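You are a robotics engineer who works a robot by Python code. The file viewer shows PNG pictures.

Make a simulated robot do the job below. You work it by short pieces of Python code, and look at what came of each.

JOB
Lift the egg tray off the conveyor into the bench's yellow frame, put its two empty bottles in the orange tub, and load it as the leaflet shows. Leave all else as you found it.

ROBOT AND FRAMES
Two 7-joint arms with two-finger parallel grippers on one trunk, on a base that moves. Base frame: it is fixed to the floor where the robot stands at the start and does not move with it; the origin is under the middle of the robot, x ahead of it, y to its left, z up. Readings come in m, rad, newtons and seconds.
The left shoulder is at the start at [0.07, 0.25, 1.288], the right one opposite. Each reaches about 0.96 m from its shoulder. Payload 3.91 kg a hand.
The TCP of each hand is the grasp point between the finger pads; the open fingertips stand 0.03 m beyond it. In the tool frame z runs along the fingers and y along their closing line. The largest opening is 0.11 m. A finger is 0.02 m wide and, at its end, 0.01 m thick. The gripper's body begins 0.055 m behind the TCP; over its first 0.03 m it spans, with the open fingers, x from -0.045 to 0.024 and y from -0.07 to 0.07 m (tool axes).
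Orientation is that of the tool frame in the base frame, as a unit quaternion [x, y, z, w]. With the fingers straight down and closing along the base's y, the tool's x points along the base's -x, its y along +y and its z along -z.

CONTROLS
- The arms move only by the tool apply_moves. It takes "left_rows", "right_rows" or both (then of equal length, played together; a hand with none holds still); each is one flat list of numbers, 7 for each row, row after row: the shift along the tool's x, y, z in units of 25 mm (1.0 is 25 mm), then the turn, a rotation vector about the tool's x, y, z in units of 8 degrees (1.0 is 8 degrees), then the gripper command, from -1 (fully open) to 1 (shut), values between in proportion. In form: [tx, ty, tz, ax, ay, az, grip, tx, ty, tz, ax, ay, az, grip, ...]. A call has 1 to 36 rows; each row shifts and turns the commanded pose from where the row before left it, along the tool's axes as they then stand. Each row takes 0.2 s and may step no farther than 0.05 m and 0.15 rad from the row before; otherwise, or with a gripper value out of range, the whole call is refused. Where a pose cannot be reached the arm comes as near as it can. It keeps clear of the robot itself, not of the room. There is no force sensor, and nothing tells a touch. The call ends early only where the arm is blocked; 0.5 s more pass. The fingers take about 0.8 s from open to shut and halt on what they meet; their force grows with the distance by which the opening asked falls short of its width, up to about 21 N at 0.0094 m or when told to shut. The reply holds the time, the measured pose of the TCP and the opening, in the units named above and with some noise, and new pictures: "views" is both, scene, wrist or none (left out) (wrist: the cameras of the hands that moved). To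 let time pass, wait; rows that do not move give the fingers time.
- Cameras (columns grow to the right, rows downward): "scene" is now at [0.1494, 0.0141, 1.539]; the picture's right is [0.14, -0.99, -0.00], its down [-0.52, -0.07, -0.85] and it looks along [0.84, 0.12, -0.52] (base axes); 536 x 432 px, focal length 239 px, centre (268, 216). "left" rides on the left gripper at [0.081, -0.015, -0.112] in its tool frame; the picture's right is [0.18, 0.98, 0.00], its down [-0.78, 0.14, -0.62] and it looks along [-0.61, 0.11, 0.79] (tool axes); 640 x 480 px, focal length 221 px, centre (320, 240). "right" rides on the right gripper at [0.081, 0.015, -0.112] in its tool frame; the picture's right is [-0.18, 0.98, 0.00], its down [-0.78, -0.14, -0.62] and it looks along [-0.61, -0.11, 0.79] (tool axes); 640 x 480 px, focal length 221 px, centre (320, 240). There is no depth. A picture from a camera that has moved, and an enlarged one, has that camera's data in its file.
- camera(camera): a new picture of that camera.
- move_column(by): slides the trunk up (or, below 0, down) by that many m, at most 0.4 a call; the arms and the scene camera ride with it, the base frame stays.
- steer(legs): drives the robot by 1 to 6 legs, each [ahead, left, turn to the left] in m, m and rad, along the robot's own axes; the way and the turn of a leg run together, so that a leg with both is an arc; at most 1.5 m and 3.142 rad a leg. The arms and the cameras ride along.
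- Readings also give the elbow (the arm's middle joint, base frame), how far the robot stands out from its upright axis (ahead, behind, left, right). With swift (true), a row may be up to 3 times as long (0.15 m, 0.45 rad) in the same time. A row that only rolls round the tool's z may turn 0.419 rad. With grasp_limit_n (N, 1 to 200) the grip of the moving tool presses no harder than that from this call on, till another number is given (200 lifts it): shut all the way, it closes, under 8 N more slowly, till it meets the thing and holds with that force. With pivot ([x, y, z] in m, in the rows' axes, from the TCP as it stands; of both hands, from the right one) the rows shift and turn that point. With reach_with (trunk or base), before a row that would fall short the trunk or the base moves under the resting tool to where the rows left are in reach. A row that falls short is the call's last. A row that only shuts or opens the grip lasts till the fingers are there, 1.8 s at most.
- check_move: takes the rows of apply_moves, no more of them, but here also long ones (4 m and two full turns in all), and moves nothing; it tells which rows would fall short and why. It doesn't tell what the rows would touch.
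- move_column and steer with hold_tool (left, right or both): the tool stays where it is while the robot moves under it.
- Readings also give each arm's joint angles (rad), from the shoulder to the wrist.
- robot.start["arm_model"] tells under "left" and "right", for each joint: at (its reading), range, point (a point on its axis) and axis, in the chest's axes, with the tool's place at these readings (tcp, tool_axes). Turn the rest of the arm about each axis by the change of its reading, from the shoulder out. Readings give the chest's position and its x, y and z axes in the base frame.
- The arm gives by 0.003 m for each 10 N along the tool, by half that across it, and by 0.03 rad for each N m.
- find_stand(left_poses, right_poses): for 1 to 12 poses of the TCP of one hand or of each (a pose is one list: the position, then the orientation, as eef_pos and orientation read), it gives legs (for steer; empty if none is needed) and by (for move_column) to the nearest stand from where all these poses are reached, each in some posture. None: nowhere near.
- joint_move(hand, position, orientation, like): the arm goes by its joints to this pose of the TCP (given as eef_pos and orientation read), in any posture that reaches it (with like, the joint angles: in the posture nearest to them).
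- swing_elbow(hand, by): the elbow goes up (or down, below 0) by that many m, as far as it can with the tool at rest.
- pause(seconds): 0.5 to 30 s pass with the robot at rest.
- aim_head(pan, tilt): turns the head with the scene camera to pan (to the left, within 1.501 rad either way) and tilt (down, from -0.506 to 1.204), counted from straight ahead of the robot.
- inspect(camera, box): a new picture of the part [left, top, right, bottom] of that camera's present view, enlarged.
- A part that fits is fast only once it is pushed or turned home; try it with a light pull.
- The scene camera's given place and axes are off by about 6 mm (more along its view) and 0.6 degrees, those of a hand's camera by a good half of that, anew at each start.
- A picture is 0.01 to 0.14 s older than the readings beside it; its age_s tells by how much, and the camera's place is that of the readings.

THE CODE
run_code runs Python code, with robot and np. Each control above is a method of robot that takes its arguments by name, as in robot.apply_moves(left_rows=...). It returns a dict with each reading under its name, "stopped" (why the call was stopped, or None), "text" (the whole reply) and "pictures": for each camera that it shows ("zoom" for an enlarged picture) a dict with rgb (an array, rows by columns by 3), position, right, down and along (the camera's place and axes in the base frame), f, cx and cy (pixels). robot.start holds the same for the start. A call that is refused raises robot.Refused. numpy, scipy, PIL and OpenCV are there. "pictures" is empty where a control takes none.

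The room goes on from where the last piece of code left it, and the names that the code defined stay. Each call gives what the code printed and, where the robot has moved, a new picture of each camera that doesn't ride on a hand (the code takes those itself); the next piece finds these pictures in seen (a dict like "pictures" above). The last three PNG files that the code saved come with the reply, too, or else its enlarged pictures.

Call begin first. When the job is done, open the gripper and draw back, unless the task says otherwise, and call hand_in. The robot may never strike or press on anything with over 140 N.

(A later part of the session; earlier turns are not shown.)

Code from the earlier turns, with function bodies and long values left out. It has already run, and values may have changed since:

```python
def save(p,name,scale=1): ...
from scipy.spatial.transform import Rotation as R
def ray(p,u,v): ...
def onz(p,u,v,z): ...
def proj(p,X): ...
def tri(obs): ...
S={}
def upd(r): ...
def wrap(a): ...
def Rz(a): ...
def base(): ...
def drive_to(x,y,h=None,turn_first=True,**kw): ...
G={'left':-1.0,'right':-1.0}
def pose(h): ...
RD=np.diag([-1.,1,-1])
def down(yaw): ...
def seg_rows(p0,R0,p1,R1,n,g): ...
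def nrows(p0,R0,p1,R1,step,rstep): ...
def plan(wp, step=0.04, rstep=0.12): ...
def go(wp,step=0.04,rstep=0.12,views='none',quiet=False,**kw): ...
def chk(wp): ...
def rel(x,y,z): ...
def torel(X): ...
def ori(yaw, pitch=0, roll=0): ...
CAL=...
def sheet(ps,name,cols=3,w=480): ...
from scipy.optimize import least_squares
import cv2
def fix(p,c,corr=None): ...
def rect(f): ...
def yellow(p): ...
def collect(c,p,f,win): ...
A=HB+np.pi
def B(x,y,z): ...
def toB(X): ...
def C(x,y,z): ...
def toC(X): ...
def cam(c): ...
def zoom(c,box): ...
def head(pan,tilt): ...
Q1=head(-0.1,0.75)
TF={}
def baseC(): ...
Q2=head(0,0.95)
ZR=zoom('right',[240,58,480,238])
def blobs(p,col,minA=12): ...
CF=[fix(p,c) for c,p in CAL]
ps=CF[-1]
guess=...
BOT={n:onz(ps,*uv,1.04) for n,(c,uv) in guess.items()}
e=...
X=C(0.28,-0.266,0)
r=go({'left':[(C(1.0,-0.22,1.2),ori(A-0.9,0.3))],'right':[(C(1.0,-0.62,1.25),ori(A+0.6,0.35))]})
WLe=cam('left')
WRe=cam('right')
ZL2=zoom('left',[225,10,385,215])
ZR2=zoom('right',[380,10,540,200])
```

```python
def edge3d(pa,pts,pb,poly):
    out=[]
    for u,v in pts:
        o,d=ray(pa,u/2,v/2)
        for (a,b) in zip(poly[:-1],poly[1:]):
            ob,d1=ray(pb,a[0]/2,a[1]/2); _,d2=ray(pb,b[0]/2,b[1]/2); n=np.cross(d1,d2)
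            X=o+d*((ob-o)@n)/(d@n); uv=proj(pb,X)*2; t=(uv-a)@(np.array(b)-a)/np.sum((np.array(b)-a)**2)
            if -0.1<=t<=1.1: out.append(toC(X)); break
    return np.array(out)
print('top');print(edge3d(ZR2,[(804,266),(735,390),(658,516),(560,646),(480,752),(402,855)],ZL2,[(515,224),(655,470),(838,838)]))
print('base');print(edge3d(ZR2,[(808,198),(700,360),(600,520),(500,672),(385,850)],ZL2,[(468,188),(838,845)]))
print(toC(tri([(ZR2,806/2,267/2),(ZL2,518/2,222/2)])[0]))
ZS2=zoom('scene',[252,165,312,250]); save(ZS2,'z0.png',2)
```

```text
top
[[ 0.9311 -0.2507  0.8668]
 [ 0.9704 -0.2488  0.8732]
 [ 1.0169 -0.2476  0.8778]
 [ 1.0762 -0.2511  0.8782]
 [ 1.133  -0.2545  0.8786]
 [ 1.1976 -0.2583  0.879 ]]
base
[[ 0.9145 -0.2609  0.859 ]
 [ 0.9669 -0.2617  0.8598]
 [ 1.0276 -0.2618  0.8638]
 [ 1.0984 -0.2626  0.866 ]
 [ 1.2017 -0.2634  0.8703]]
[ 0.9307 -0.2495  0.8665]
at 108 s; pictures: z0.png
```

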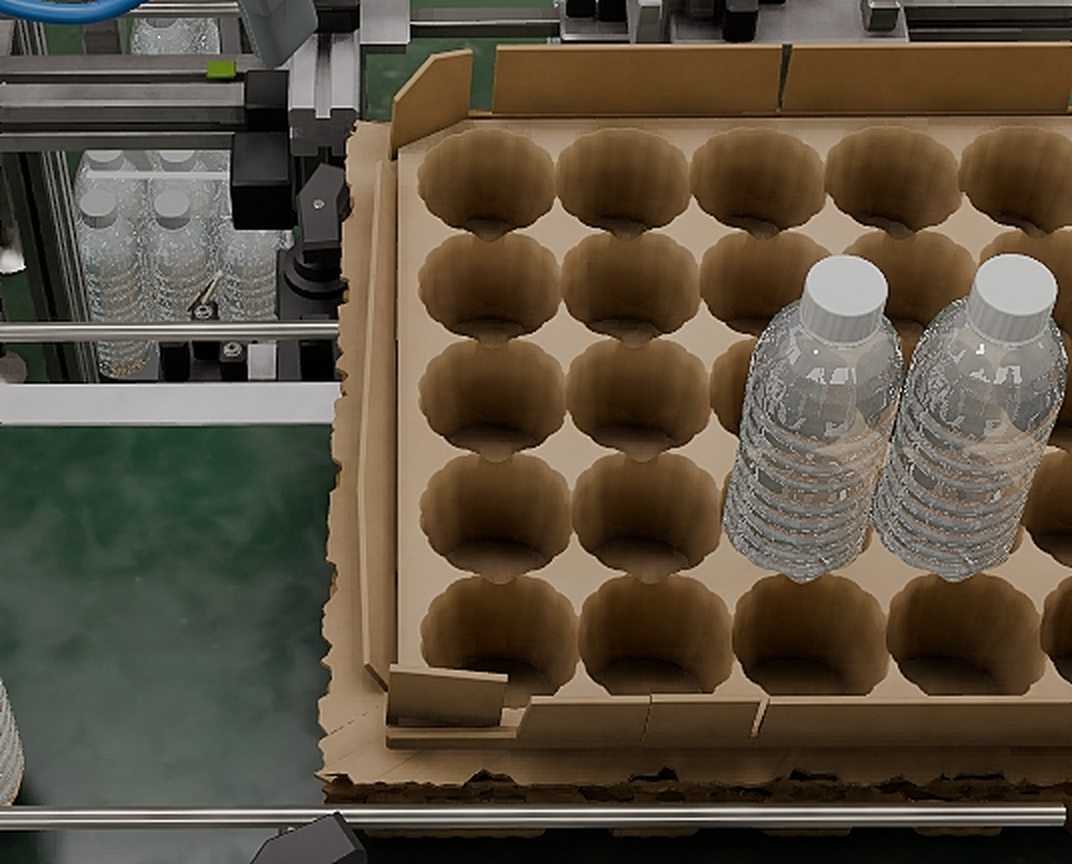

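```python
print('far rail',edge3d(ZS2,[(100,333),(300,332)],ZL2,[(700,729),(1280,445)]))
print('strip near',edge3d(ZS2,[(100,424),(300,424)],ZL2,[(700,607),(1280,297)]))
print('near rail',edge3d(ZS2,[(100,816),(400,816)],ZL2,[(0,408),(600,-150)]))
print('rim',edge3d(ZR,[(1205,226),(1136,352),(1073,466)],ZS2,[(322,775),(332,500),(345,130)]))
print('rim on z',[toC(onz(ZS2,u/2,v/2,0.858)) for u,v in [(328,560),(334,460),(340,370)]],[toC(onz(ZL2,u/2,v/2,0.858)) for u,v in [(665,360),(730,490),(778,590)]])
AM=robot.start['arm_model']
def fk(h,q):
    m=AM[h]; Rm=np.eye(3); t=np.zeros(3); pts=[]
    for i in range(7):
        p=np.array(m['point'][i]); pts.append(Rm@p+t)
        Ri=R.from_rotvec(np.array(m['axis'][i])/np.linalg.norm(m['axis'][i])*(q[i]-m['at'][i])).as_matrix()
        t=t+Rm@(p-Ri@p); Rm=Rm@Ri
    return Rm@np.array(m['tcp'])+t,Rm@np.array(m['tool_axes']).T,np.array(pts)
def chest(): return np.array(S['chest position']),np.array(S['chest axes']).T
cp,cR=chest()
for h in('left','right'):
    p,Rm,pts=fk(h,S[h+'_joint angles']); print(cp+cR@p-pose(h)[0],R.from_matrix(cR@Rm@pose(h)[1].T).as_rotvec(),cp+cR@pts[3]-S[h+'_elbow'])
def ik(h,P,Rt,q0,cp,cR,elbow_z=None):
    lo,hi=np.array(AM[h]['range']).T
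    def f(q):
        p,Rm,pts=fk(h,q); e=[(cp+cR@p-P)*100,R.from_matrix(cR@Rm@Rt.T).as_rotvec()*30,(q-q0)*0.02]
        if elbow_z is not None: e.append([((cp+cR@pts[3])[2]-elbow_z)*3])
        return np.concatenate(e)
    s=least_squares(f,np.clip(q0,lo+0.01,hi-0.01),bounds=(lo,hi)); p,Rm,pts=fk(h,s.x)
    return s.x,np.linalg.norm(cp+cR@p-P),R.from_matrix(cR@Rm@Rt.T).magnitude(),cp+pts@cR.T
def postclear(pts):
    pts=toC(pts); L=np.concatenate([np.linspace(pts[a],pts[b],20) for a,b in[(1,3),(3,5)]])
    lo=np.array([0.44,-0.63,0]);hi=np.array([0.648,-0.58,1.195]); return np.linalg.norm(L-np.clip(L,lo,hi),axis=1).min()
def gori(yaw,phi,rho): return Rz(yaw)@R.from_euler('x',rho).as_matrix()@R.from_euler('y',-phi).as_matrix()@RD
for zs in(1.36,1.40,1.44):
  for phi in (0.5,0.6):
    c2=cp.copy(); c2[2]=zs
    for ez in (1.25,1.32,1.4):
        q,e,er,pts=ik('right',C(1.07,-0.698,0.906),gori(A,phi,0.58),np.array(S['right_joint angles']),c2,cR,ez)
        print('R',zs,phi,ez,q.round(2),round(e,4),round(er,3),toC(pts[3]).round(3),round(postclear(pts),3))
    q,e,er,pts=ik('left',C(1.06,-0.252,0.868),gori(A,phi,0),np.array(S['left_joint angles']),c2,cR)
    print('L',zs,phi,q.round(2),round(e,4),round(er,3),toC(pts[3]).round(3))
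```

```text
far rail [[ 1.1676 -0.1152  0.7947]
 [ 1.166  -0.2131  0.7969]]
strip near [[ 1.1042 -0.1209  0.8049]
 [ 1.1018 -0.2151  0.8076]]
near rail [[ 0.8745 -0.2624  0.8477]]
rim [[ 0.8883 -0.2313  0.8596]
 [ 0.9396 -0.2319  0.8578]
 [ 0.9933 -0.2324  0.8554]]
rim on z [array([ 0.9913, -0.2318,  0.858 ]), array([ 1.044 , -0.2334,  0.858 ]), array([ 1.0941, -0.2353,  0.858 ])] [array([ 0.9919, -0.2288,  0.858 ]), array([ 1.0444, -0.2299,  0.858 ]), array([ 1.091 , -0.2317,  0.858 ])]
[-0.0054 -0.0017  0.0016] [ 0.0014 -0.0039  0.    ] [ 0.0037  0.0005 -0.0006]
[-0.0034 -0.0012  0.0009] [ 0.0001 -0.0012  0.0013] [ 0.0044 -0.0013 -0.0071]
R 1.36 0.5 1.25 [ 0.87  0.73 -1.    0.94 -1.57  0.76 -3.  ] 0.0325 0.146 [ 0.596 -0.771  1.167] 0.063
R 1.36 0.5 1.32 [ 0.87  0.73 -1.    0.94 -1.57  0.76 -3.  ] 0.0325 0.146 [ 0.597 -0.771  1.168] 0.064
R 1.36 0.5 1.4 [ 0.87  0.73 -1.    0.94 -1.56  0.76 -3.  ] 0.0325 0.146 [ 0.597 -0.771  1.168] 0.064
L 1.36 0.5 [ 1.2   0.   -1.91  0.72  1.06 -0.78  1.1 ] 0.0 0.0 [ 0.725 -0.036  1.21 ]
R 1.36 0.6 1.25 [ 0.84  0.74 -1.    0.97 -1.57  0.65 -3.  ] 0.0274 0.128 [ 0.588 -0.775  1.163] 0.063
R 1.36 0.6 1.32 [ 0.84  0.74 -1.    0.97 -1.57  0.65 -3.  ] 0.0274 0.128 [ 0.588 -0.775  1.163] 0.063
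R 1.36 0.6 1.4 [ 0.84  0.74 -1.    0.97 -1.56  0.64 -3.  ] 0.0274 0.128 [ 0.588 -0.776  1.164] 0.063
L 1.36 0.6 [ 1.17  0.03 -1.86  0.79  0.83 -0.77  1.25] 0.0 0.0 [ 0.721 -0.022  1.2  ]
R 1.4 0.5 1.25 [ 0.85  0.7  -1.04  0.9  -1.57  0.69 -3.  ] 0.0403 0.176 [ 0.598 -0.761  1.197] 0.086
R 1.4 0.5 1.32 [ 0.85  0.7  -1.04  0.9  -1.57  0.69 -3.  ] 0.0403 0.176 [ 0.598 -0.762  1.198] 0.086
R 1.4 0.5 1.4 [ 0.85  0.7  -1.05  0.9  -1.57  0.69 -3.  ] 0.0403 0.176 [ 0.598 -0.762  1.198] 0.086
L 1.4 0.5 [ 1.13 -0.08 -1.95  0.53  1.13 -0.69  1.02] 0.0 0.0 [ 0.711 -0.067  1.225]
R 1.4 0.6 1.25 [ 0.82  0.71 -1.04  0.92 -1.57  0.58 -3.  ] 0.0351 0.158 [ 0.59  -0.765  1.193] 0.085
R 1.4 0.6 1.32 [ 0.82  0.71 -1.05  0.92 -1.57  0.58 -3.  ] 0.0351 0.158 [ 0.59  -0.765  1.193] 0.085
R 1.4 0.6 1.4 [ 0.82  0.71 -1.05  0.92 -1.57  0.58 -3.  ] 0.0351 0.158 [ 0.59  -0.765  1.194] 0.085
L 1.4 0.6 [ 1.12 -0.04 -1.92  0.63  0.87 -0.67  1.21] 0.0 0.0 [ 0.709 -0.052  1.219]
R 1.44 0.5 1.25 [ 0.83  0.67 -1.09  0.85 -1.57  0.63 -3.  ] 0.0492 0.207 [ 0.6   -0.751  1.227] 0.105
R 1.44 0.5 1.32 [ 0.83  0.67 -1.09  0.85 -1.57  0.62 -3.  ] 0.0492 0.207 [ 0.6   -0.751  1.227] 0.105
R 1.44 0.5 1.4 [ 0.83  0.67 -1.09  0.85 -1.57  0.62 -3.  ] 0.0492 0.207 [ 0.6   -0.751  1.228] 0.105
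L 1.44 0.5 [ 1.   -0.26 -1.83  0.1   1.23 -0.58  0.69] 0.0022 0.002 [ 0.672 -0.139  1.23 ]
R 1.44 0.6 1.25 [ 0.81  0.68 -1.09  0.87 -1.57  0.52 -3.  ] 0.0439 0.189 [ 0.593 -0.753  1.223] 0.104
R 1.44 0.6 1.32 [ 0.81  0.68 -1.09  0.87 -1.57  0.52 -3.  ] 0.0439 0.189 [ 0.593 -0.754  1.223] 0.104
R 1.44 0.6 1.4 [ 0.81  0.68 -1.09  0.87 -1.57  0.51 -3.  ] 0.0439 0.189 [ 0.593 -0.754  1.223] 0.104
L 1.44 0.6 [ 1.04 -0.17 -2.02  0.33  1.07 -0.54  1.07] 0.0 0.0 [ 0.686 -0.102  1.234]
at 108 s; pictures: none, as the robot has not moved
```

```python
qf=np.array([1.3,0.5,-1.5,0.9,1.0,-0.8,0.0])
for zs in(1.36,1.39,1.42):
  for phi in (0.5,0.6):
    c2=cp.copy(); c2[2]=zs
    for ez in (1.25,1.30,1.35):
        q,e,er,pts=ik('right',C(1.07,-0.698,0.906),gori(A,phi,0.58),qf,c2,cR,ez)
        print('R',zs,phi,ez,q.round(2),round(e,4),round(er,3),toC(pts[3]).round(3),round(postclear(pts),3))
```

```text
R 1.36 0.5 1.25 [ 1.21  0.62 -1.95  0.56  2.86 -0.73 -0.59] 0.0 0.0 [ 0.665 -0.736  1.235] 0.087
R 1.36 0.5 1.3 [ 1.21  0.62 -1.95  0.56  2.86 -0.73 -0.59] 0.0001 0.0 [ 0.665 -0.736  1.235] 0.087
R 1.36 0.5 1.35 [ 1.21  0.62 -1.95  0.56  2.86 -0.73 -0.59] 0.0001 0.0 [ 0.665 -0.736  1.235] 0.087
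R 1.36 0.6 1.25 [ 1.19  0.68 -1.88  0.68  2.86 -0.58 -0.63] 0.0 0.0 [ 0.65  -0.755  1.234] 0.093
R 1.36 0.6 1.3 [ 1.19  0.68 -1.88  0.68  2.86 -0.58 -0.63] 0.0001 0.0 [ 0.65  -0.755  1.234] 0.093
R 1.36 0.6 1.35 [ 1.19  0.68 -1.89  0.68  2.86 -0.58 -0.63] 0.0001 0.0 [ 0.65  -0.755  1.234] 0.093
R 1.39 0.5 1.25 [ 1.13  0.54 -1.87  0.37  2.86 -0.8  -0.65] 0.0 0.0 [ 0.67  -0.705  1.232] 0.076
R 1.39 0.5 1.3 [ 1.13  0.54 -1.87  0.37  2.86 -0.8  -0.65] 0.0001 0.0 [ 0.67  -0.705  1.232] 0.077
R 1.39 0.5 1.35 [ 1.13  0.54 -1.88  0.38  2.86 -0.8  -0.65] 0.0002 0.0 [ 0.67  -0.705  1.232] 0.077
R 1.39 0.6 1.25 [ 1.11  0.62 -1.81  0.54  2.86 -0.63 -0.69] 0.0 0.0 [ 0.654 -0.732  1.235] 0.092
R 1.39 0.6 1.3 [ 1.11  0.62 -1.81  0.54  2.86 -0.63 -0.69] 0.0001 0.0 [ 0.654 -0.732  1.236] 0.093
R 1.39 0.6 1.35 [ 1.11  0.62 -1.81  0.54  2.86 -0.63 -0.69] 0.0001 0.0 [ 0.654 -0.732  1.236] 0.093
R 1.42 0.5 1.25 [ 1.    0.39 -0.82  0.1   1.88 -0.94 -0.68] 0.0056 0.01 [ 0.676 -0.657  1.227] 0.048
R 1.42 0.5 1.3 [ 0.99  0.38 -0.47  0.1   1.53 -0.95 -0.68] 0.0056 0.01 [ 0.676 -0.656  1.228] 0.048
R 1.42 0.5 1.35 [ 0.99  0.37 -0.22  0.09  1.28 -0.97 -0.69] 0.0056 0.01 [ 0.677 -0.656  1.229] 0.05
R 1.42 0.6 1.25 [ 1.03  0.5  -1.72  0.3   2.86 -0.73 -0.76] 0.0 0.0 [ 0.662 -0.691  1.232] 0.07
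R 1.42 0.6 1.3 [ 1.03  0.5  -1.72  0.3   2.86 -0.73 -0.76] 0.0001 0.0 [ 0.662 -0.691  1.232] 0.07
R 1.42 0.6 1.35 [ 1.03  0.5  -1.72  0.3   2.86 -0.73 -0.76] 0.0002 0.0 [ 0.662 -0.692  1.233] 0.071
at 108 s; pictures: none, as the robot has not moved
```

```python
FL=Rz(np.pi)
qf=np.array([1.3,0.5,-1.5,0.9,-0.5,0.8,-0.5])
for zs in(1.36,1.39):
  for phi in (0.55,0.62):
    c2=cp.copy(); c2[2]=zs
    for ez in (1.25,1.30,1.35):
        q,e,er,pts=ik('right',C(1.07,-0.698,0.906),gori(A,phi,0.58)@FL,qf,c2,cR,ez)
        print('R',zs,phi,ez,q.round(2),round(e,4),round(er,3),toC(pts[3]).round(3),round(postclear(pts),3))
for P,zs in [((1.07,-0.698,1.05),1.45),((1.0,-0.698,1.2),1.49),((0.92,-0.60,1.33),1.49),((0.92,-0.50,1.2),1.49),((0.92,-0.50,0.955),1.36)]:
    c2=cp.copy(); c2[2]=zs
    q,e,er,pts=ik('right',C(*P),gori(A,0.6,0.58)@FL,q,c2,cR)
    print('R',P,q.round(2),round(e,4),round(er,3),toC(pts[3]).round(3),round(postclear(pts),3))
    ql,e,er,pts=ik('left',C(P[0],P[1]+0.445,P[2]-0.04),gori(A,0.55,0),np.array(S['left_joint angles']),c2,cR)
    print('L',ql.round(2),round(e,4),round(er,3),toC(pts[3]).round(3))
```

```text
R 1.36 0.55 1.25 [ 1.26  0.63 -2.13  0.63 -0.04  0.64 -0.7 ] 0.0 0.0 [ 0.667 -0.74   1.249] 0.098
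R 1.36 0.55 1.3 [ 1.37  0.55 -2.57  0.63  0.5   0.67 -0.9 ] 0.0 0.0 [ 0.689 -0.717  1.272] 0.106
R 1.36 0.55 1.35 [ 1.37  0.55 -2.57  0.63  0.5   0.67 -0.9 ] 0.0001 0.0 [ 0.689 -0.717  1.273] 0.106
R 1.36 0.62 1.25 [ 1.25  0.67 -2.08  0.7  -0.01  0.54 -0.76] 0.0 0.0 [ 0.659 -0.752  1.249] 0.101
R 1.36 0.62 1.3 [ 1.38  0.57 -2.57  0.7   0.63  0.59 -1.03] 0.0 0.0 [ 0.686 -0.725  1.279] 0.113
R 1.36 0.62 1.35 [ 1.38  0.57 -2.57  0.7   0.63  0.59 -1.03] 0.0001 0.0 [ 0.686 -0.725  1.279] 0.113
R 1.39 0.55 1.25 [ 1.19  0.56 -2.13  0.47  0.04  0.7  -0.76] 0.0 0.0 [ 0.672 -0.715  1.249] 0.093
R 1.39 0.55 1.3 [ 1.26  0.49 -2.57  0.47  0.55  0.73 -0.9 ] 0.0001 0.0 [ 0.688 -0.698  1.264] 0.096
R 1.39 0.55 1.35 [ 1.26  0.5  -2.57  0.47  0.55  0.73 -0.9 ] 0.0002 0.0 [ 0.688 -0.698  1.265] 0.096
R 1.39 0.62 1.25 [ 1.17  0.61 -2.03  0.56  0.01  0.59 -0.8 ] 0.0 0.0 [ 0.661 -0.731  1.249] 0.101
R 1.39 0.62 1.3 [ 1.29  0.52 -2.57  0.57  0.67  0.64 -1.03] 0.0 0.0 [ 0.687 -0.707  1.274] 0.108
R 1.39 0.62 1.35 [ 1.29  0.52 -2.57  0.57  0.67  0.64 -1.03] 0.0001 0.0 [ 0.687 -0.707  1.274] 0.108
R (1.07, -0.698, 1.05) [ 1.53  0.64 -2.57  0.86  0.48  0.55 -0.92] 0.0 0.0 [ 0.68  -0.747  1.418] 0.231
L [ 1.27  0.06 -1.86  0.86  0.98 -0.84  1.17] 0.0 0.0 [ 0.735 -0.013  1.326]
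R (1.0, -0.698, 1.2) [ 1.89  0.92 -2.57  1.37 -0.02  0.36 -0.59] 0.0 0.0 [ 0.598 -0.828  1.552] 0.305
L [ 1.39  0.26 -1.75  1.38  0.89 -1.14  1.35] 0.0 0.0 [0.739 0.066 1.418]
R (0.92, -0.6, 1.33) [ 2.27  1.06 -2.57  1.87 -1.18  0.34  0.65] 0.0 0.0 [ 0.522 -0.86   1.61 ] 0.314
L [ 1.58  0.6  -1.68  1.88  1.   -1.33  1.37] 0.0 0.0 [0.696 0.192 1.491]
R (0.92, -0.5, 1.2) [ 1.61  0.98 -2.05  1.87 -2.17  0.38  1.47] 0.0 0.0 [ 0.592 -0.838  1.489] 0.207
L [ 1.32  0.79 -1.69  1.84  0.77 -1.12  1.28] 0.0 0.0 [0.639 0.254 1.414]
R (0.92, -0.5, 0.955) [ 1.27  0.91 -1.9   1.7  -2.44  0.3   1.57] 0.0 0.0 [ 0.6   -0.822  1.277] 0.093
L [ 1.09  0.72 -1.67  1.67  0.58 -0.99  1.31] 0.0 0.0 [0.632 0.232 1.215]
at 108 s; pictures: none, as the robot has not moved
```

```python
def gv(op): return float(np.clip(1-2*op/0.11,-1,1))
def status():
    print('L q',S['left_joint angles'],'elbow',toC(S['left_elbow']),'| R q',S['right_joint angles'],'elbow',toC(S['right_elbow']),'chest z',S['chest position'][2])
    for l in S['text'].split('\n'):
        if 'reach' in l or 'short' in l or 'block' in l: print('!!',l)
pl=C(0.96,-0.22,1.25); pr=C(0.96,-0.66,1.30)
r=go({'left':[(pl,gori(A,0.2,0),gv(0.07)),(pl,gori(A,0.2,0)@Rz(1.57)),(pl,gori(A,0.2,0)@Rz(3.1415))],
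      'right':[(pr,gori(A,0.2,0),gv(0.04)),(pr,gori(A,0.2,0)@Rz(1.57)),(pr,gori(A,0.2,0)@Rz(3.1415))]},rstep=0.14)
status()
```

```text
left at [0.9551 0.2391 1.2512] err [-0.0008  0.0018  0.0012] rot [-0.0002  0.0002 -0.0021] open 0.0701
right at [ 1.156  -0.1561  1.3011] err [ 0.0014 -0.0008  0.0011] rot [-0.0022  0.0059  0.0038] open 0.0398
L q [1.679, 0.326, -1.883, 1.463, 1.513, -1.218, -1.983] elbow [0.7327 0.0917 1.5322] | R q [1.513, 0.976, -1.503, 1.529, -1.709, 1.419, 0.553] elbow [ 0.5877 -0.8349  1.4859] chest z 1.4983
at 115 s; pictures: scene
```

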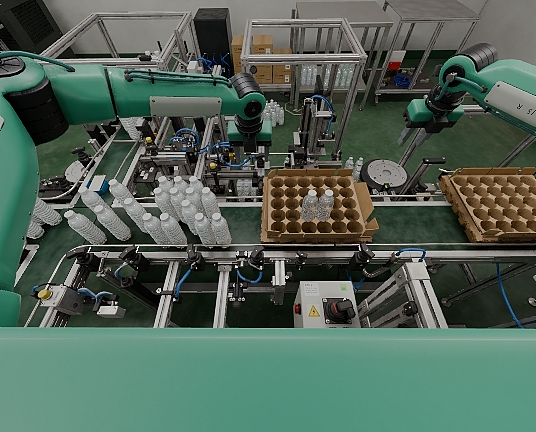

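```python
RL=gori(A,0.5,0)@FL; RR=gori(A,0.6,0.58)@FL
GL=C(1.066,-0.256,0.865); GR=C(1.065,-0.698,0.907)
r=go({'left':[(C(1.0,-0.256,1.22),RL)],'right':[(C(1.0,-0.72,1.22),RR)]},step=0.03,rstep=0.08); status()
upd(robot.move_column(by=-0.125)); status()
print(toC(pose('left')[0]),toC(pose('right')[0]))
Q=head(-0.5,0.9); save(Q,'a1.png',2)
save(cam('left'),'l.png',1.5); save(cam('right'),'r.png',1.5)
```

```text
left at [1.0067 0.2233 1.2181] err [-0.0011  0.0001 -0.0019] rot [ 0.0035  0.0004 -0.0013] open 0.0701
right at [ 1.2186 -0.1877  1.2199] err [ 0.0012  0.0031 -0.0001] rot [-0.0042 -0.0047 -0.0011] open 0.0398
L q [1.646, 0.232, -1.96, 1.431, 1.169, -1.065, -1.752] elbow [0.7428 0.058  1.5144] | R q [1.133, 1.115, -1.292, 1.368, -1.253, 0.712, 0.168] elbow [ 0.5295 -0.8661  1.4144] chest z 1.4916
L q [1.658, 0.23, -1.963, 1.433, 1.182, -1.065, -1.754] elbow [0.7424 0.0551 1.3885] | R q [1.148, 1.119, -1.304, 1.37, -1.251, 0.717, 0.171] elbow [ 0.5286 -0.864   1.2877] chest z 1.363
[ 0.998  -0.2564  1.0941] [ 1.0013 -0.7189  1.097 ]
at 120 s; pictures: scene, a1.png, l.png, r.png
```

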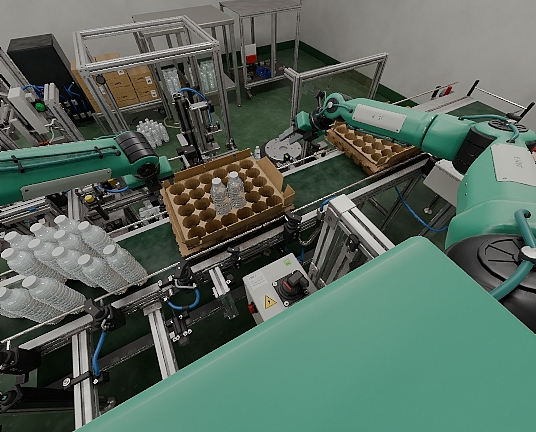

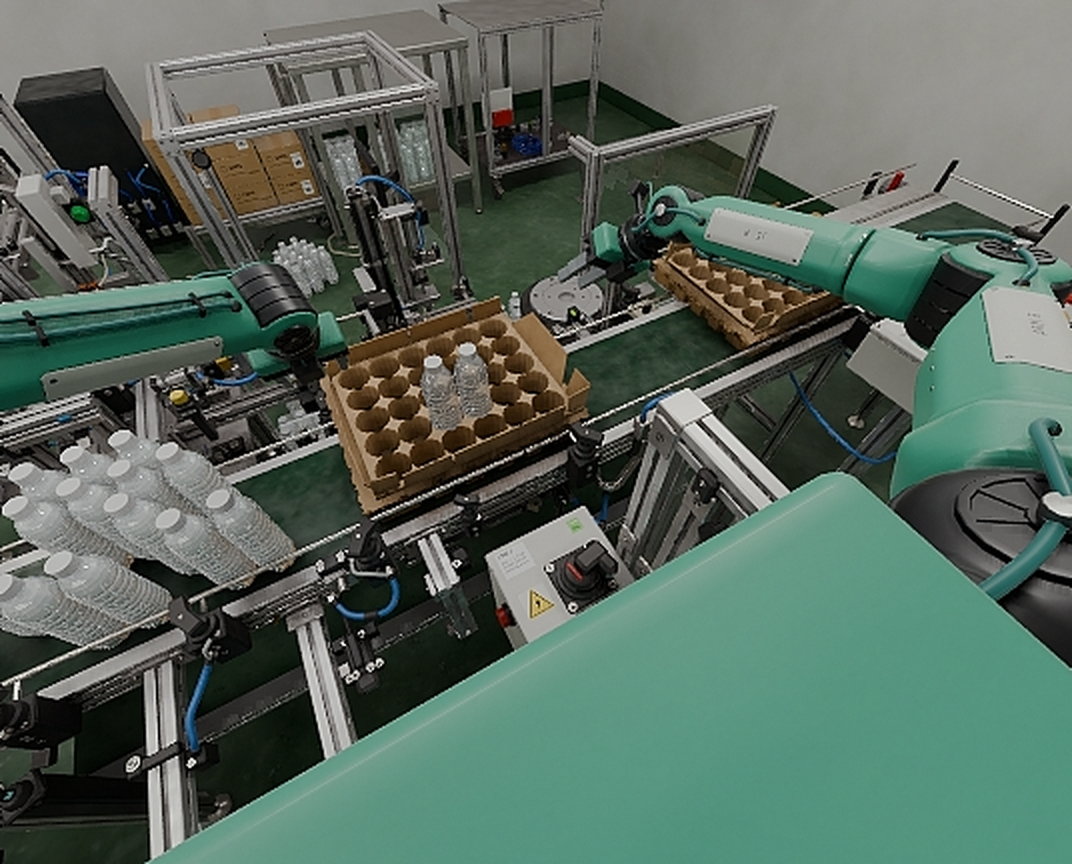

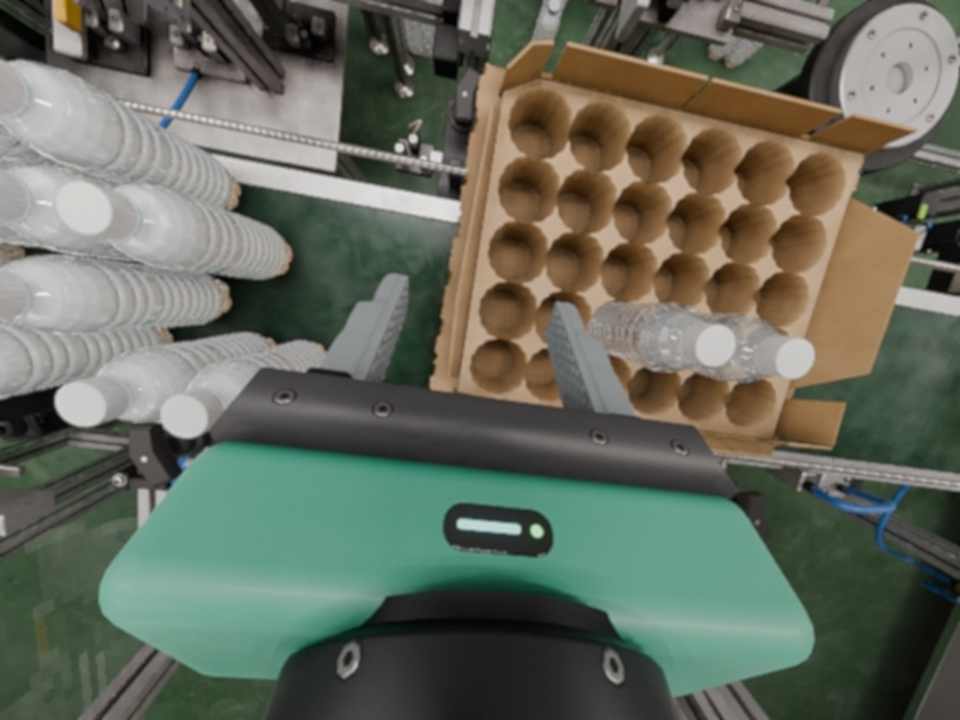

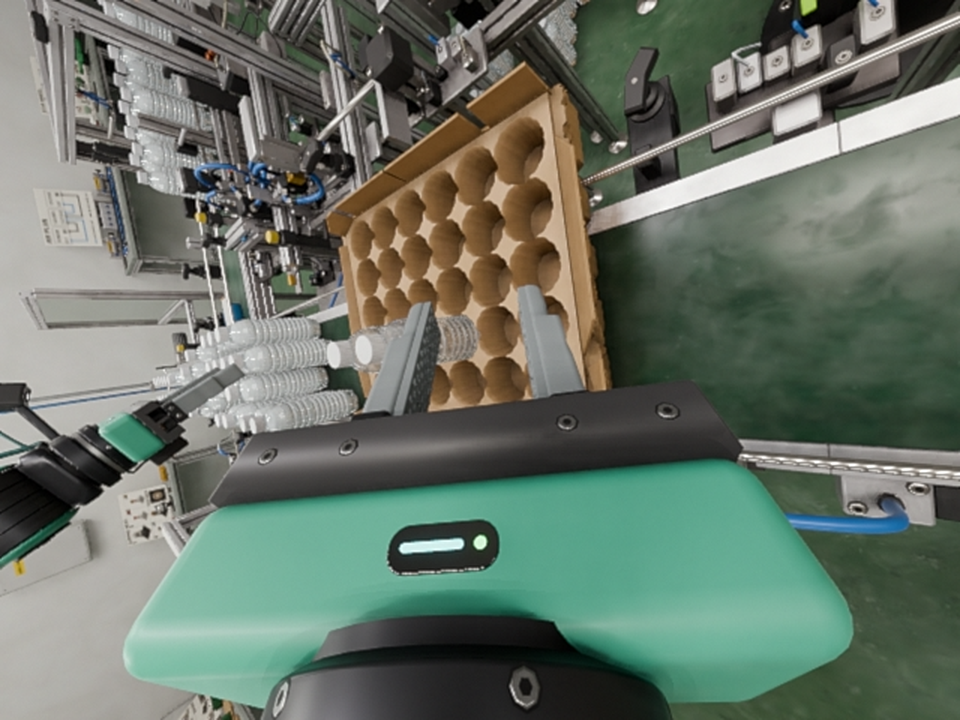

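```python
def clr():
    cp,cR=chest(); p,Rm,pts=fk('right',S['right_joint angles']); return round(postclear(cp+pts@cR.T),3)
upd(robot.swing_elbow(hand='right',by=0.12)); status(); print(clr())
preL=GL+np.array([0,0,0.03])-RL[:,2]*0.05; preR=GR-RR[:,2]*0.07
pl0,pr0=pose('left')[0],pose('right')[0]
for t in (0.35,0.7,1.0):
    r=go({'left':[(pl0+(preL-pl0)*t,RL)],'right':[(pr0+(preR-pr0)*t,RR)]},step=0.02,rstep=0.08); status(); print(clr())
    if r['stopped'] or clr()<0.11: break
WLf=cam('left');WRf=cam('right');save(WLf,'l.png',1.5); save(WRf,'r.png',1.5); save(cam('scene'),'a1.png',2)
```

```text
L q [1.651, 0.229, -1.962, 1.429, 1.176, -1.065, -1.754] elbow [0.7424 0.0551 1.3885] | R q [1.824, 1.028, -2.349, 1.367, -0.459, 0.436, -0.267] elbow [ 0.5643 -0.8509  1.4072] chest z 1.365
0.183
left at [1.0199 0.2282 1.0377] err [-0.0008 -0.0011 -0.0014] rot [ 0.0035  0.0004 -0.0013] open 0.0701
right at [ 1.2263 -0.1875  1.0435] err [-0.0005  0.0013 -0.002 ] rot [ 0.006  -0.0032 -0.0006] open 0.0398
L q [1.557, 0.192, -1.984, 1.319, 1.122, -0.997, -1.77] elbow [0.7475 0.0455 1.3536] | R q [1.609, 1.012, -2.173, 1.267, -0.447, 0.44, -0.354] elbow [ 0.5789 -0.8469  1.3642] chest z 1.3654
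0.169
left at [1.0345 0.2367 0.986 ] err [0.0006 0.0004 0.0009] rot [-0.0059  0.0042 -0.001 ] open 0.0701
right at [ 1.2366 -0.1883  0.9999] err [0.0003 0.     0.0029] rot [-0.0011 -0.0005  0.0011] open 0.0398
L q [1.487, 0.147, -2.019, 1.19, 1.122, -0.915, -1.805] elbow [0.7474 0.0244 1.3185] | R q [1.496, 0.96, -2.122, 1.155, -0.347, 0.454, -0.478] elbow [ 0.5935 -0.8345  1.3313] chest z 1.3603
0.154
left at [1.0452 0.2424 0.9391] err [-0.0001  0.0002  0.0002] rot [-0.0002 -0.005   0.0017] open 0.0701
right at [ 1.2452 -0.1879  0.9545] err [ 0.0007 -0.     -0.0008] rot [0.0009 0.0022 0.0003] open 0.0398
L q [1.398, 0.099, -2.026, 1.052, 1.091, -0.853, -1.838] elbow [0.7447 0.0052 1.2834] | R q [1.349, 0.904, -2.018, 1.023, -0.295, 0.483, -0.576] elbow [ 0.6033 -0.8206  1.2963] chest z 1.3604
0.137
at 125 s; pictures: scene, l.png, r.png, a1.png
```

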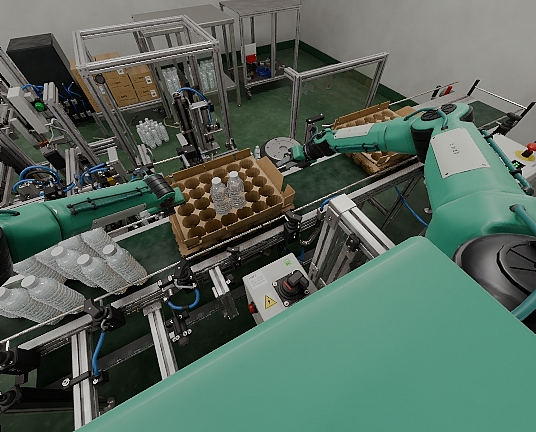

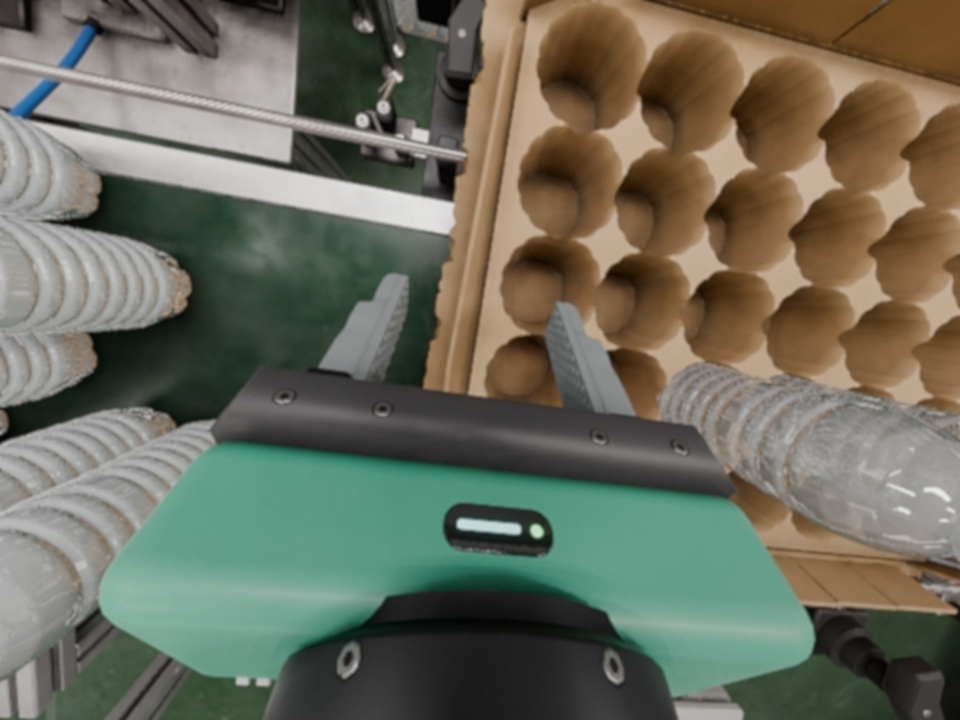

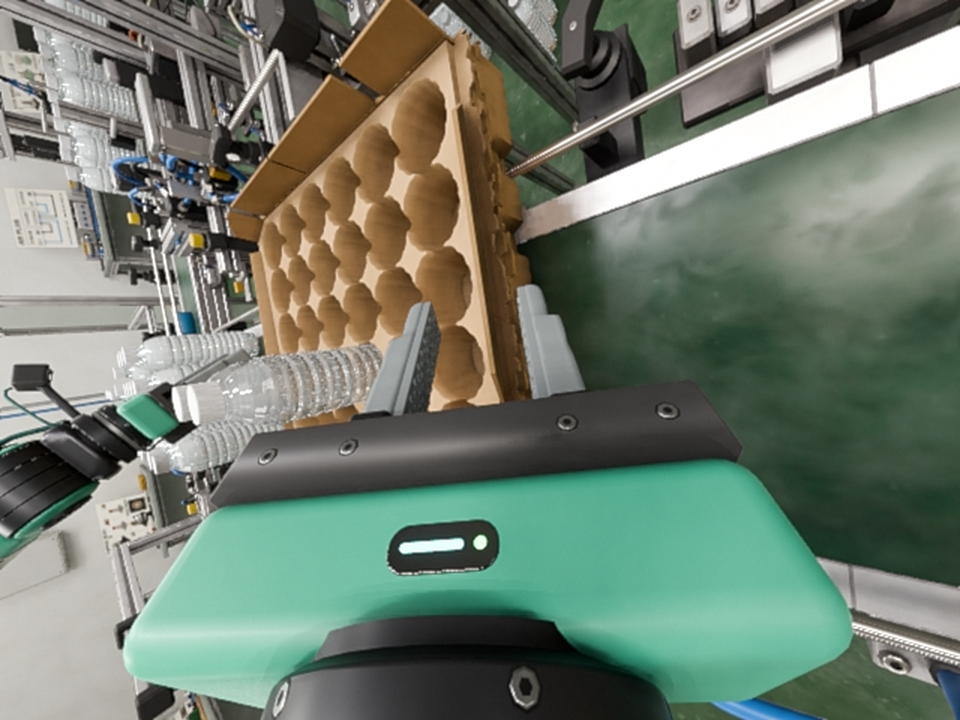

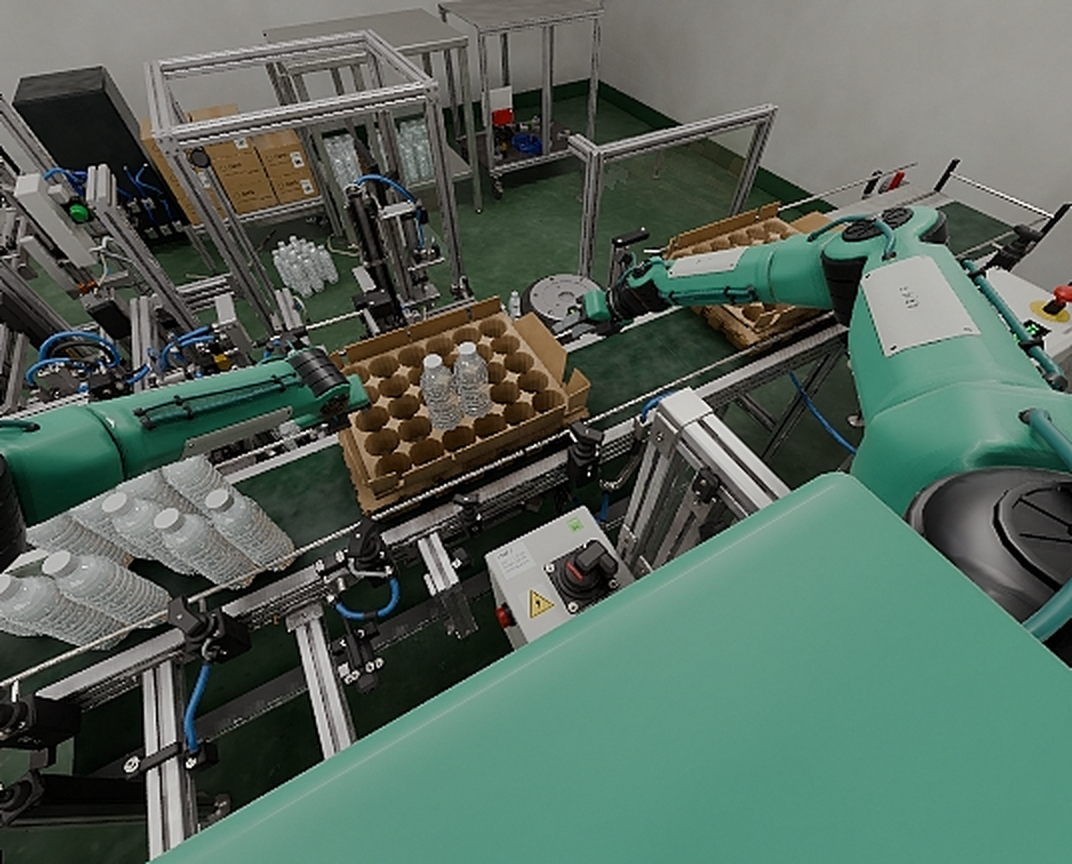

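```python
s=1.5
print('cup',toC(onz(WLf,551/s,286/s,0.863)),'rim',toC(onz(WLf,440/s,285/s,0.858)))
print('flap proj',[proj(WRf,C(*TF[k]))*s for k in('rflapBackBase','rflapBackTop','rflapFrontTop')])
upd(robot.swing_elbow(hand='right',by=0.03)); status()
midL=GL+np.array([0,0,0.03])-RL[:,2]*0.015; midR=GR-RR[:,2]*0.035
r=go({'left':[(midL,RL)],'right':[(midR,RR)]},step=0.012); status(); print(clr())
WLg=cam('left');WRg=cam('right');save(zoom('left',[200,90,440,270]),'l.png',1.5); save(zoom('right',[200,90,440,270]),'r.png',1.5)
```

```text
cup [ 1.0764 -0.3028  0.863 ] rim [ 1.0657 -0.2319  0.858 ]
flap proj [array([456.3269, 110.087 ]), array([452.0398, 115.6909]), array([493.2179, 378.7596])]
L q [1.388, 0.094, -2.03, 1.04, 1.087, -0.845, -1.838] elbow [0.7452 0.0059 1.2849] | R q [1.442, 0.853, -2.25, 1.009, 0.042, 0.471, -0.785] elbow [ 0.6217 -0.8078  1.318 ] chest z 1.3666
left at [1.0614 0.25   0.9073] err [ 0.0011  0.0002 -0.0009] rot [ 0.004  -0.004   0.0008] open 0.0701
right at [ 1.254  -0.1653  0.931 ] err [-0.001  -0.0005 -0.0002] rot [0.0074 0.0032 0.    ] open 0.0398
L q [1.312, 0.03, -2.014, 0.855, 1.124, -0.792, -1.95] elbow [ 0.7348 -0.0229  1.2557] | R q [1.358, 0.773, -2.196, 0.887, 0.065, 0.503, -0.796] elbow [ 0.6396 -0.7822  1.2904] chest z 1.3665
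0.135
at 128 s; pictures: scene, l.png, r.png
```

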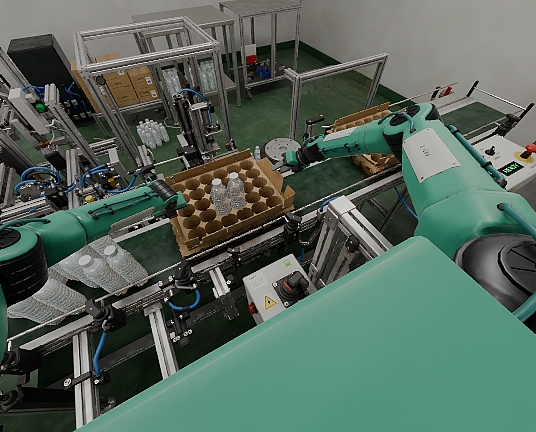

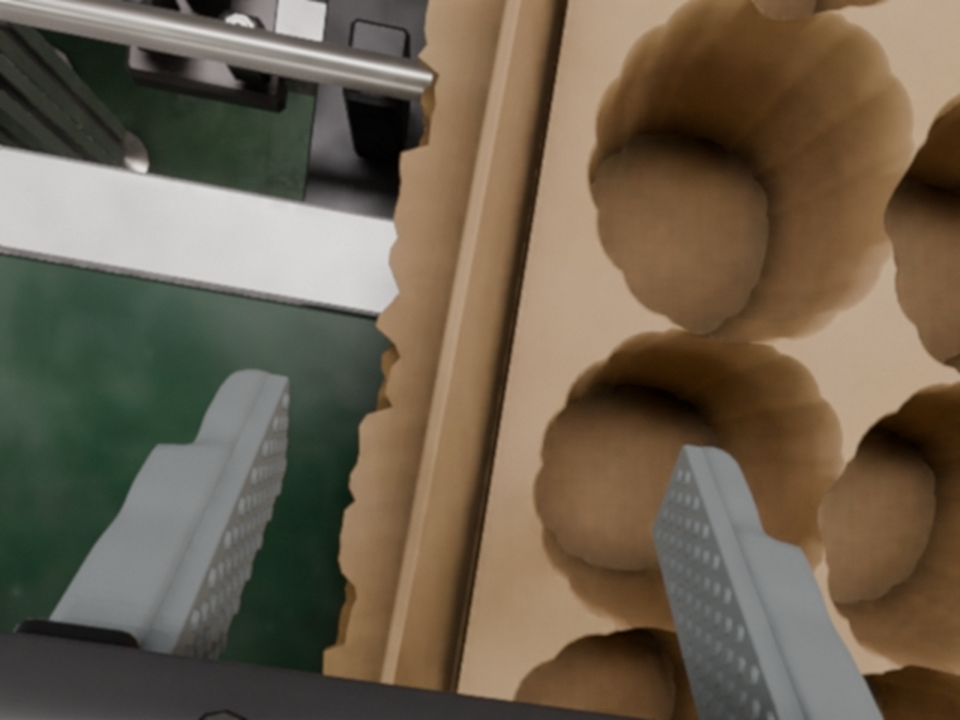

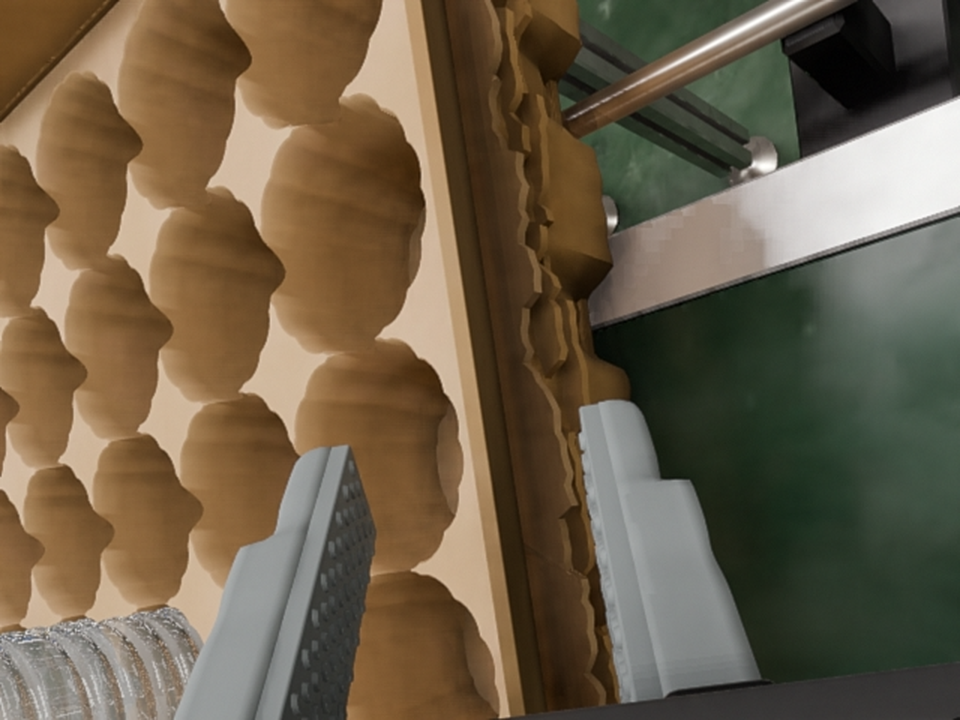

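```python
GL=C(1.067,-0.2555,0.866); GR=C(1.068,-0.697,0.906)
r=go({'left':[(GL,RL)],'right':[(GR,RR)]},step=0.01); status(); print(clr())
save(zoom('left',[200,90,440,270]),'l.png',1.5); save(zoom('right',[200,90,440,270]),'r.png',1.5)
save(zoom('scene',[150,130,330,275]),'a1.png',2)
```

```text
left at [1.0668 0.2549 0.8675] err [-0.0006  0.001   0.0015] rot [-0.0078  0.0037 -0.0015] open 0.0701
right at [ 1.2693 -0.139   0.9059] err [ 0.0016  0.0005 -0.0001] rot [-0.0014  0.0048 -0.0015] open 0.0398
L q [1.22, -0.03, -1.99, 0.67, 1.154, -0.728, -2.058] elbow [ 0.7218 -0.0452  1.2216] | R q [1.278, 0.654, -2.166, 0.696, 0.079, 0.559, -0.785] elbow [ 0.6612 -0.7452  1.2601] chest z 1.3666
0.109
at 129 s; pictures: scene, l.png, r.png, a1.png
```

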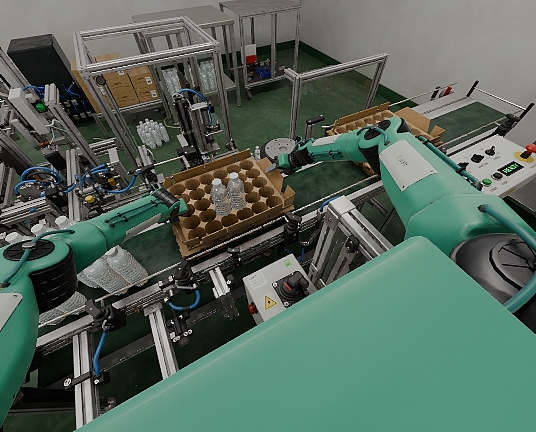

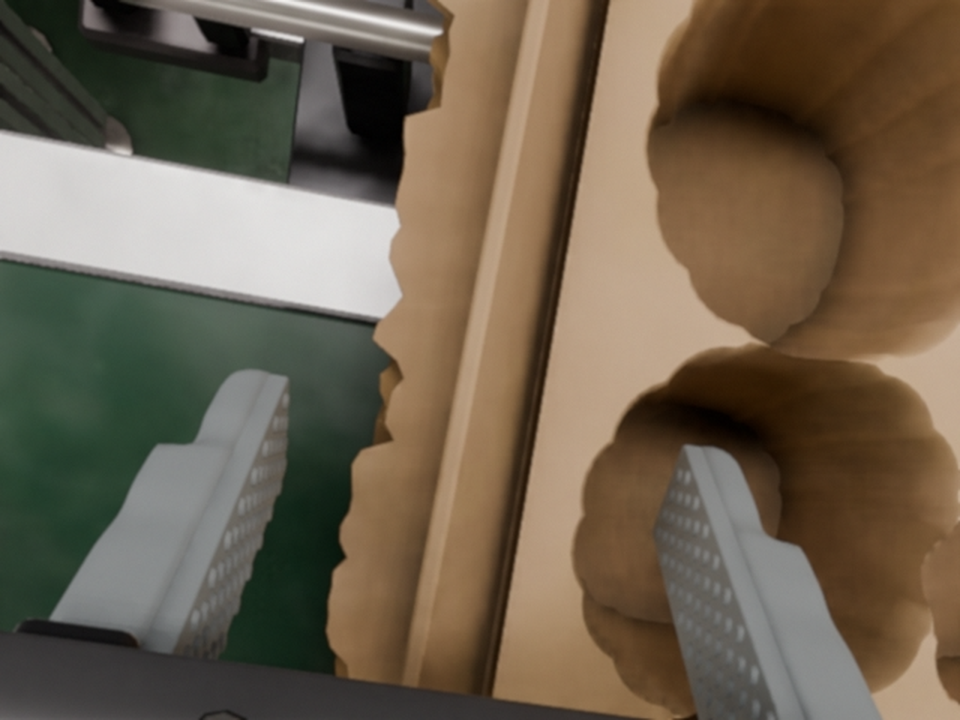

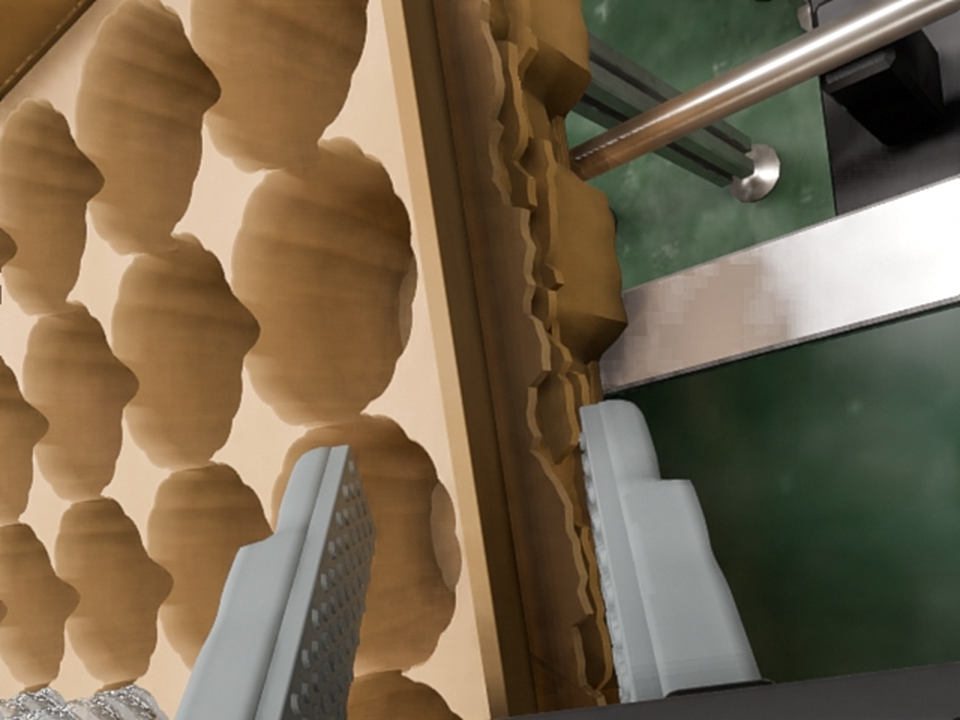

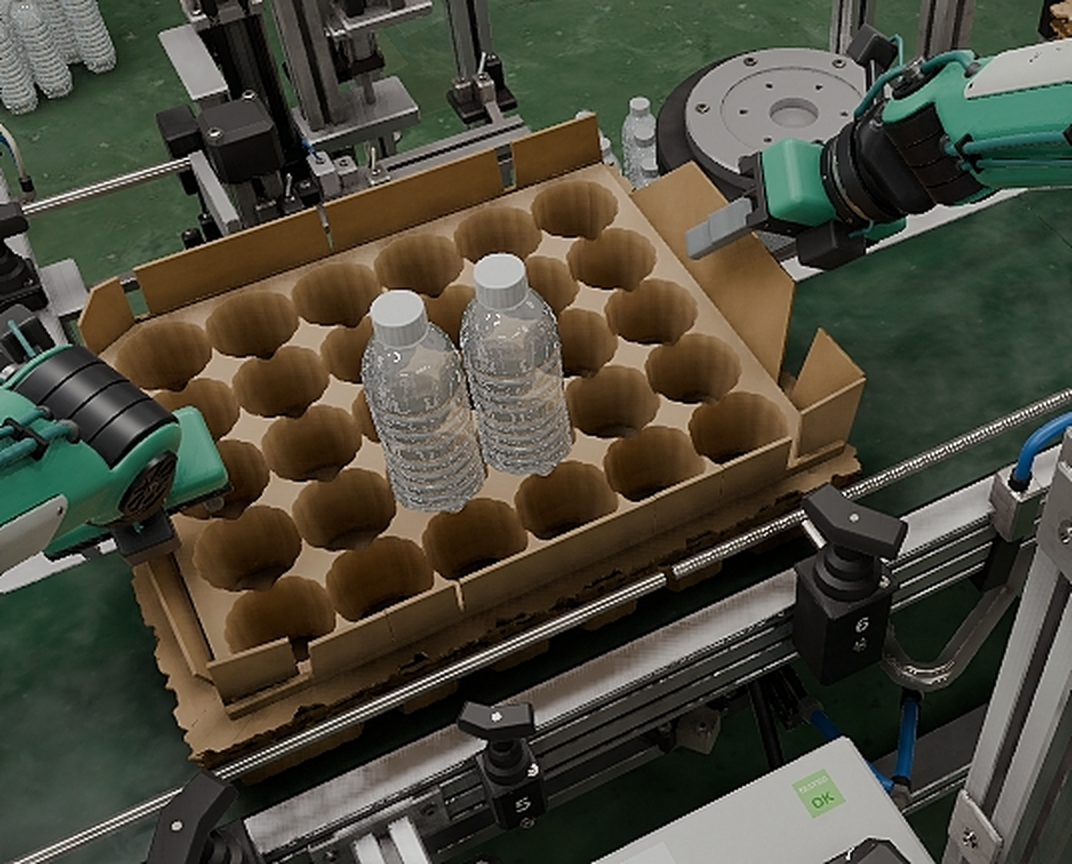

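```python
def grip(hs,val,n=1,**kw):
    a={h+'_rows':[0,0,0,0,0,0,float(val if not isinstance(val,dict) else val[h])]*n for h in hs}
    r=upd(robot.apply_moves(**a,views='none',**kw))
    for h in hs: G[h]=float(val if not isinstance(val,dict) else val[h])
    print({h:S[h+'_opening'] for h in hs}); return r
z=zoom('left',[200,90,440,270]); p,Rm=pose('left')
print([proj(z,p+Rm@np.array([x,y,0.03]))*1.5 for x in(0.01,-0.01) for y in(-0.035,0.035)])
grip(['left'],gv(0.052)); grip(['left'],1.0,2)
print(toC(pose('left')[0]))
save(zoom('left',[200,90,440,270]),'l.png',1.5); save(zoom('right',[200,90,440,270]),'r.png',1.5)
```

```text
[array([295.8605, 377.6647]), array([682.5157, 443.1363]), array([290.5764, 476.2421]), array([650.1848, 533.0289])]
{'left': 0.0519}
{'left': 0.0418}
[ 1.0674 -0.2548  0.8673]
at 132 s; pictures: scene, l.png, r.png
```

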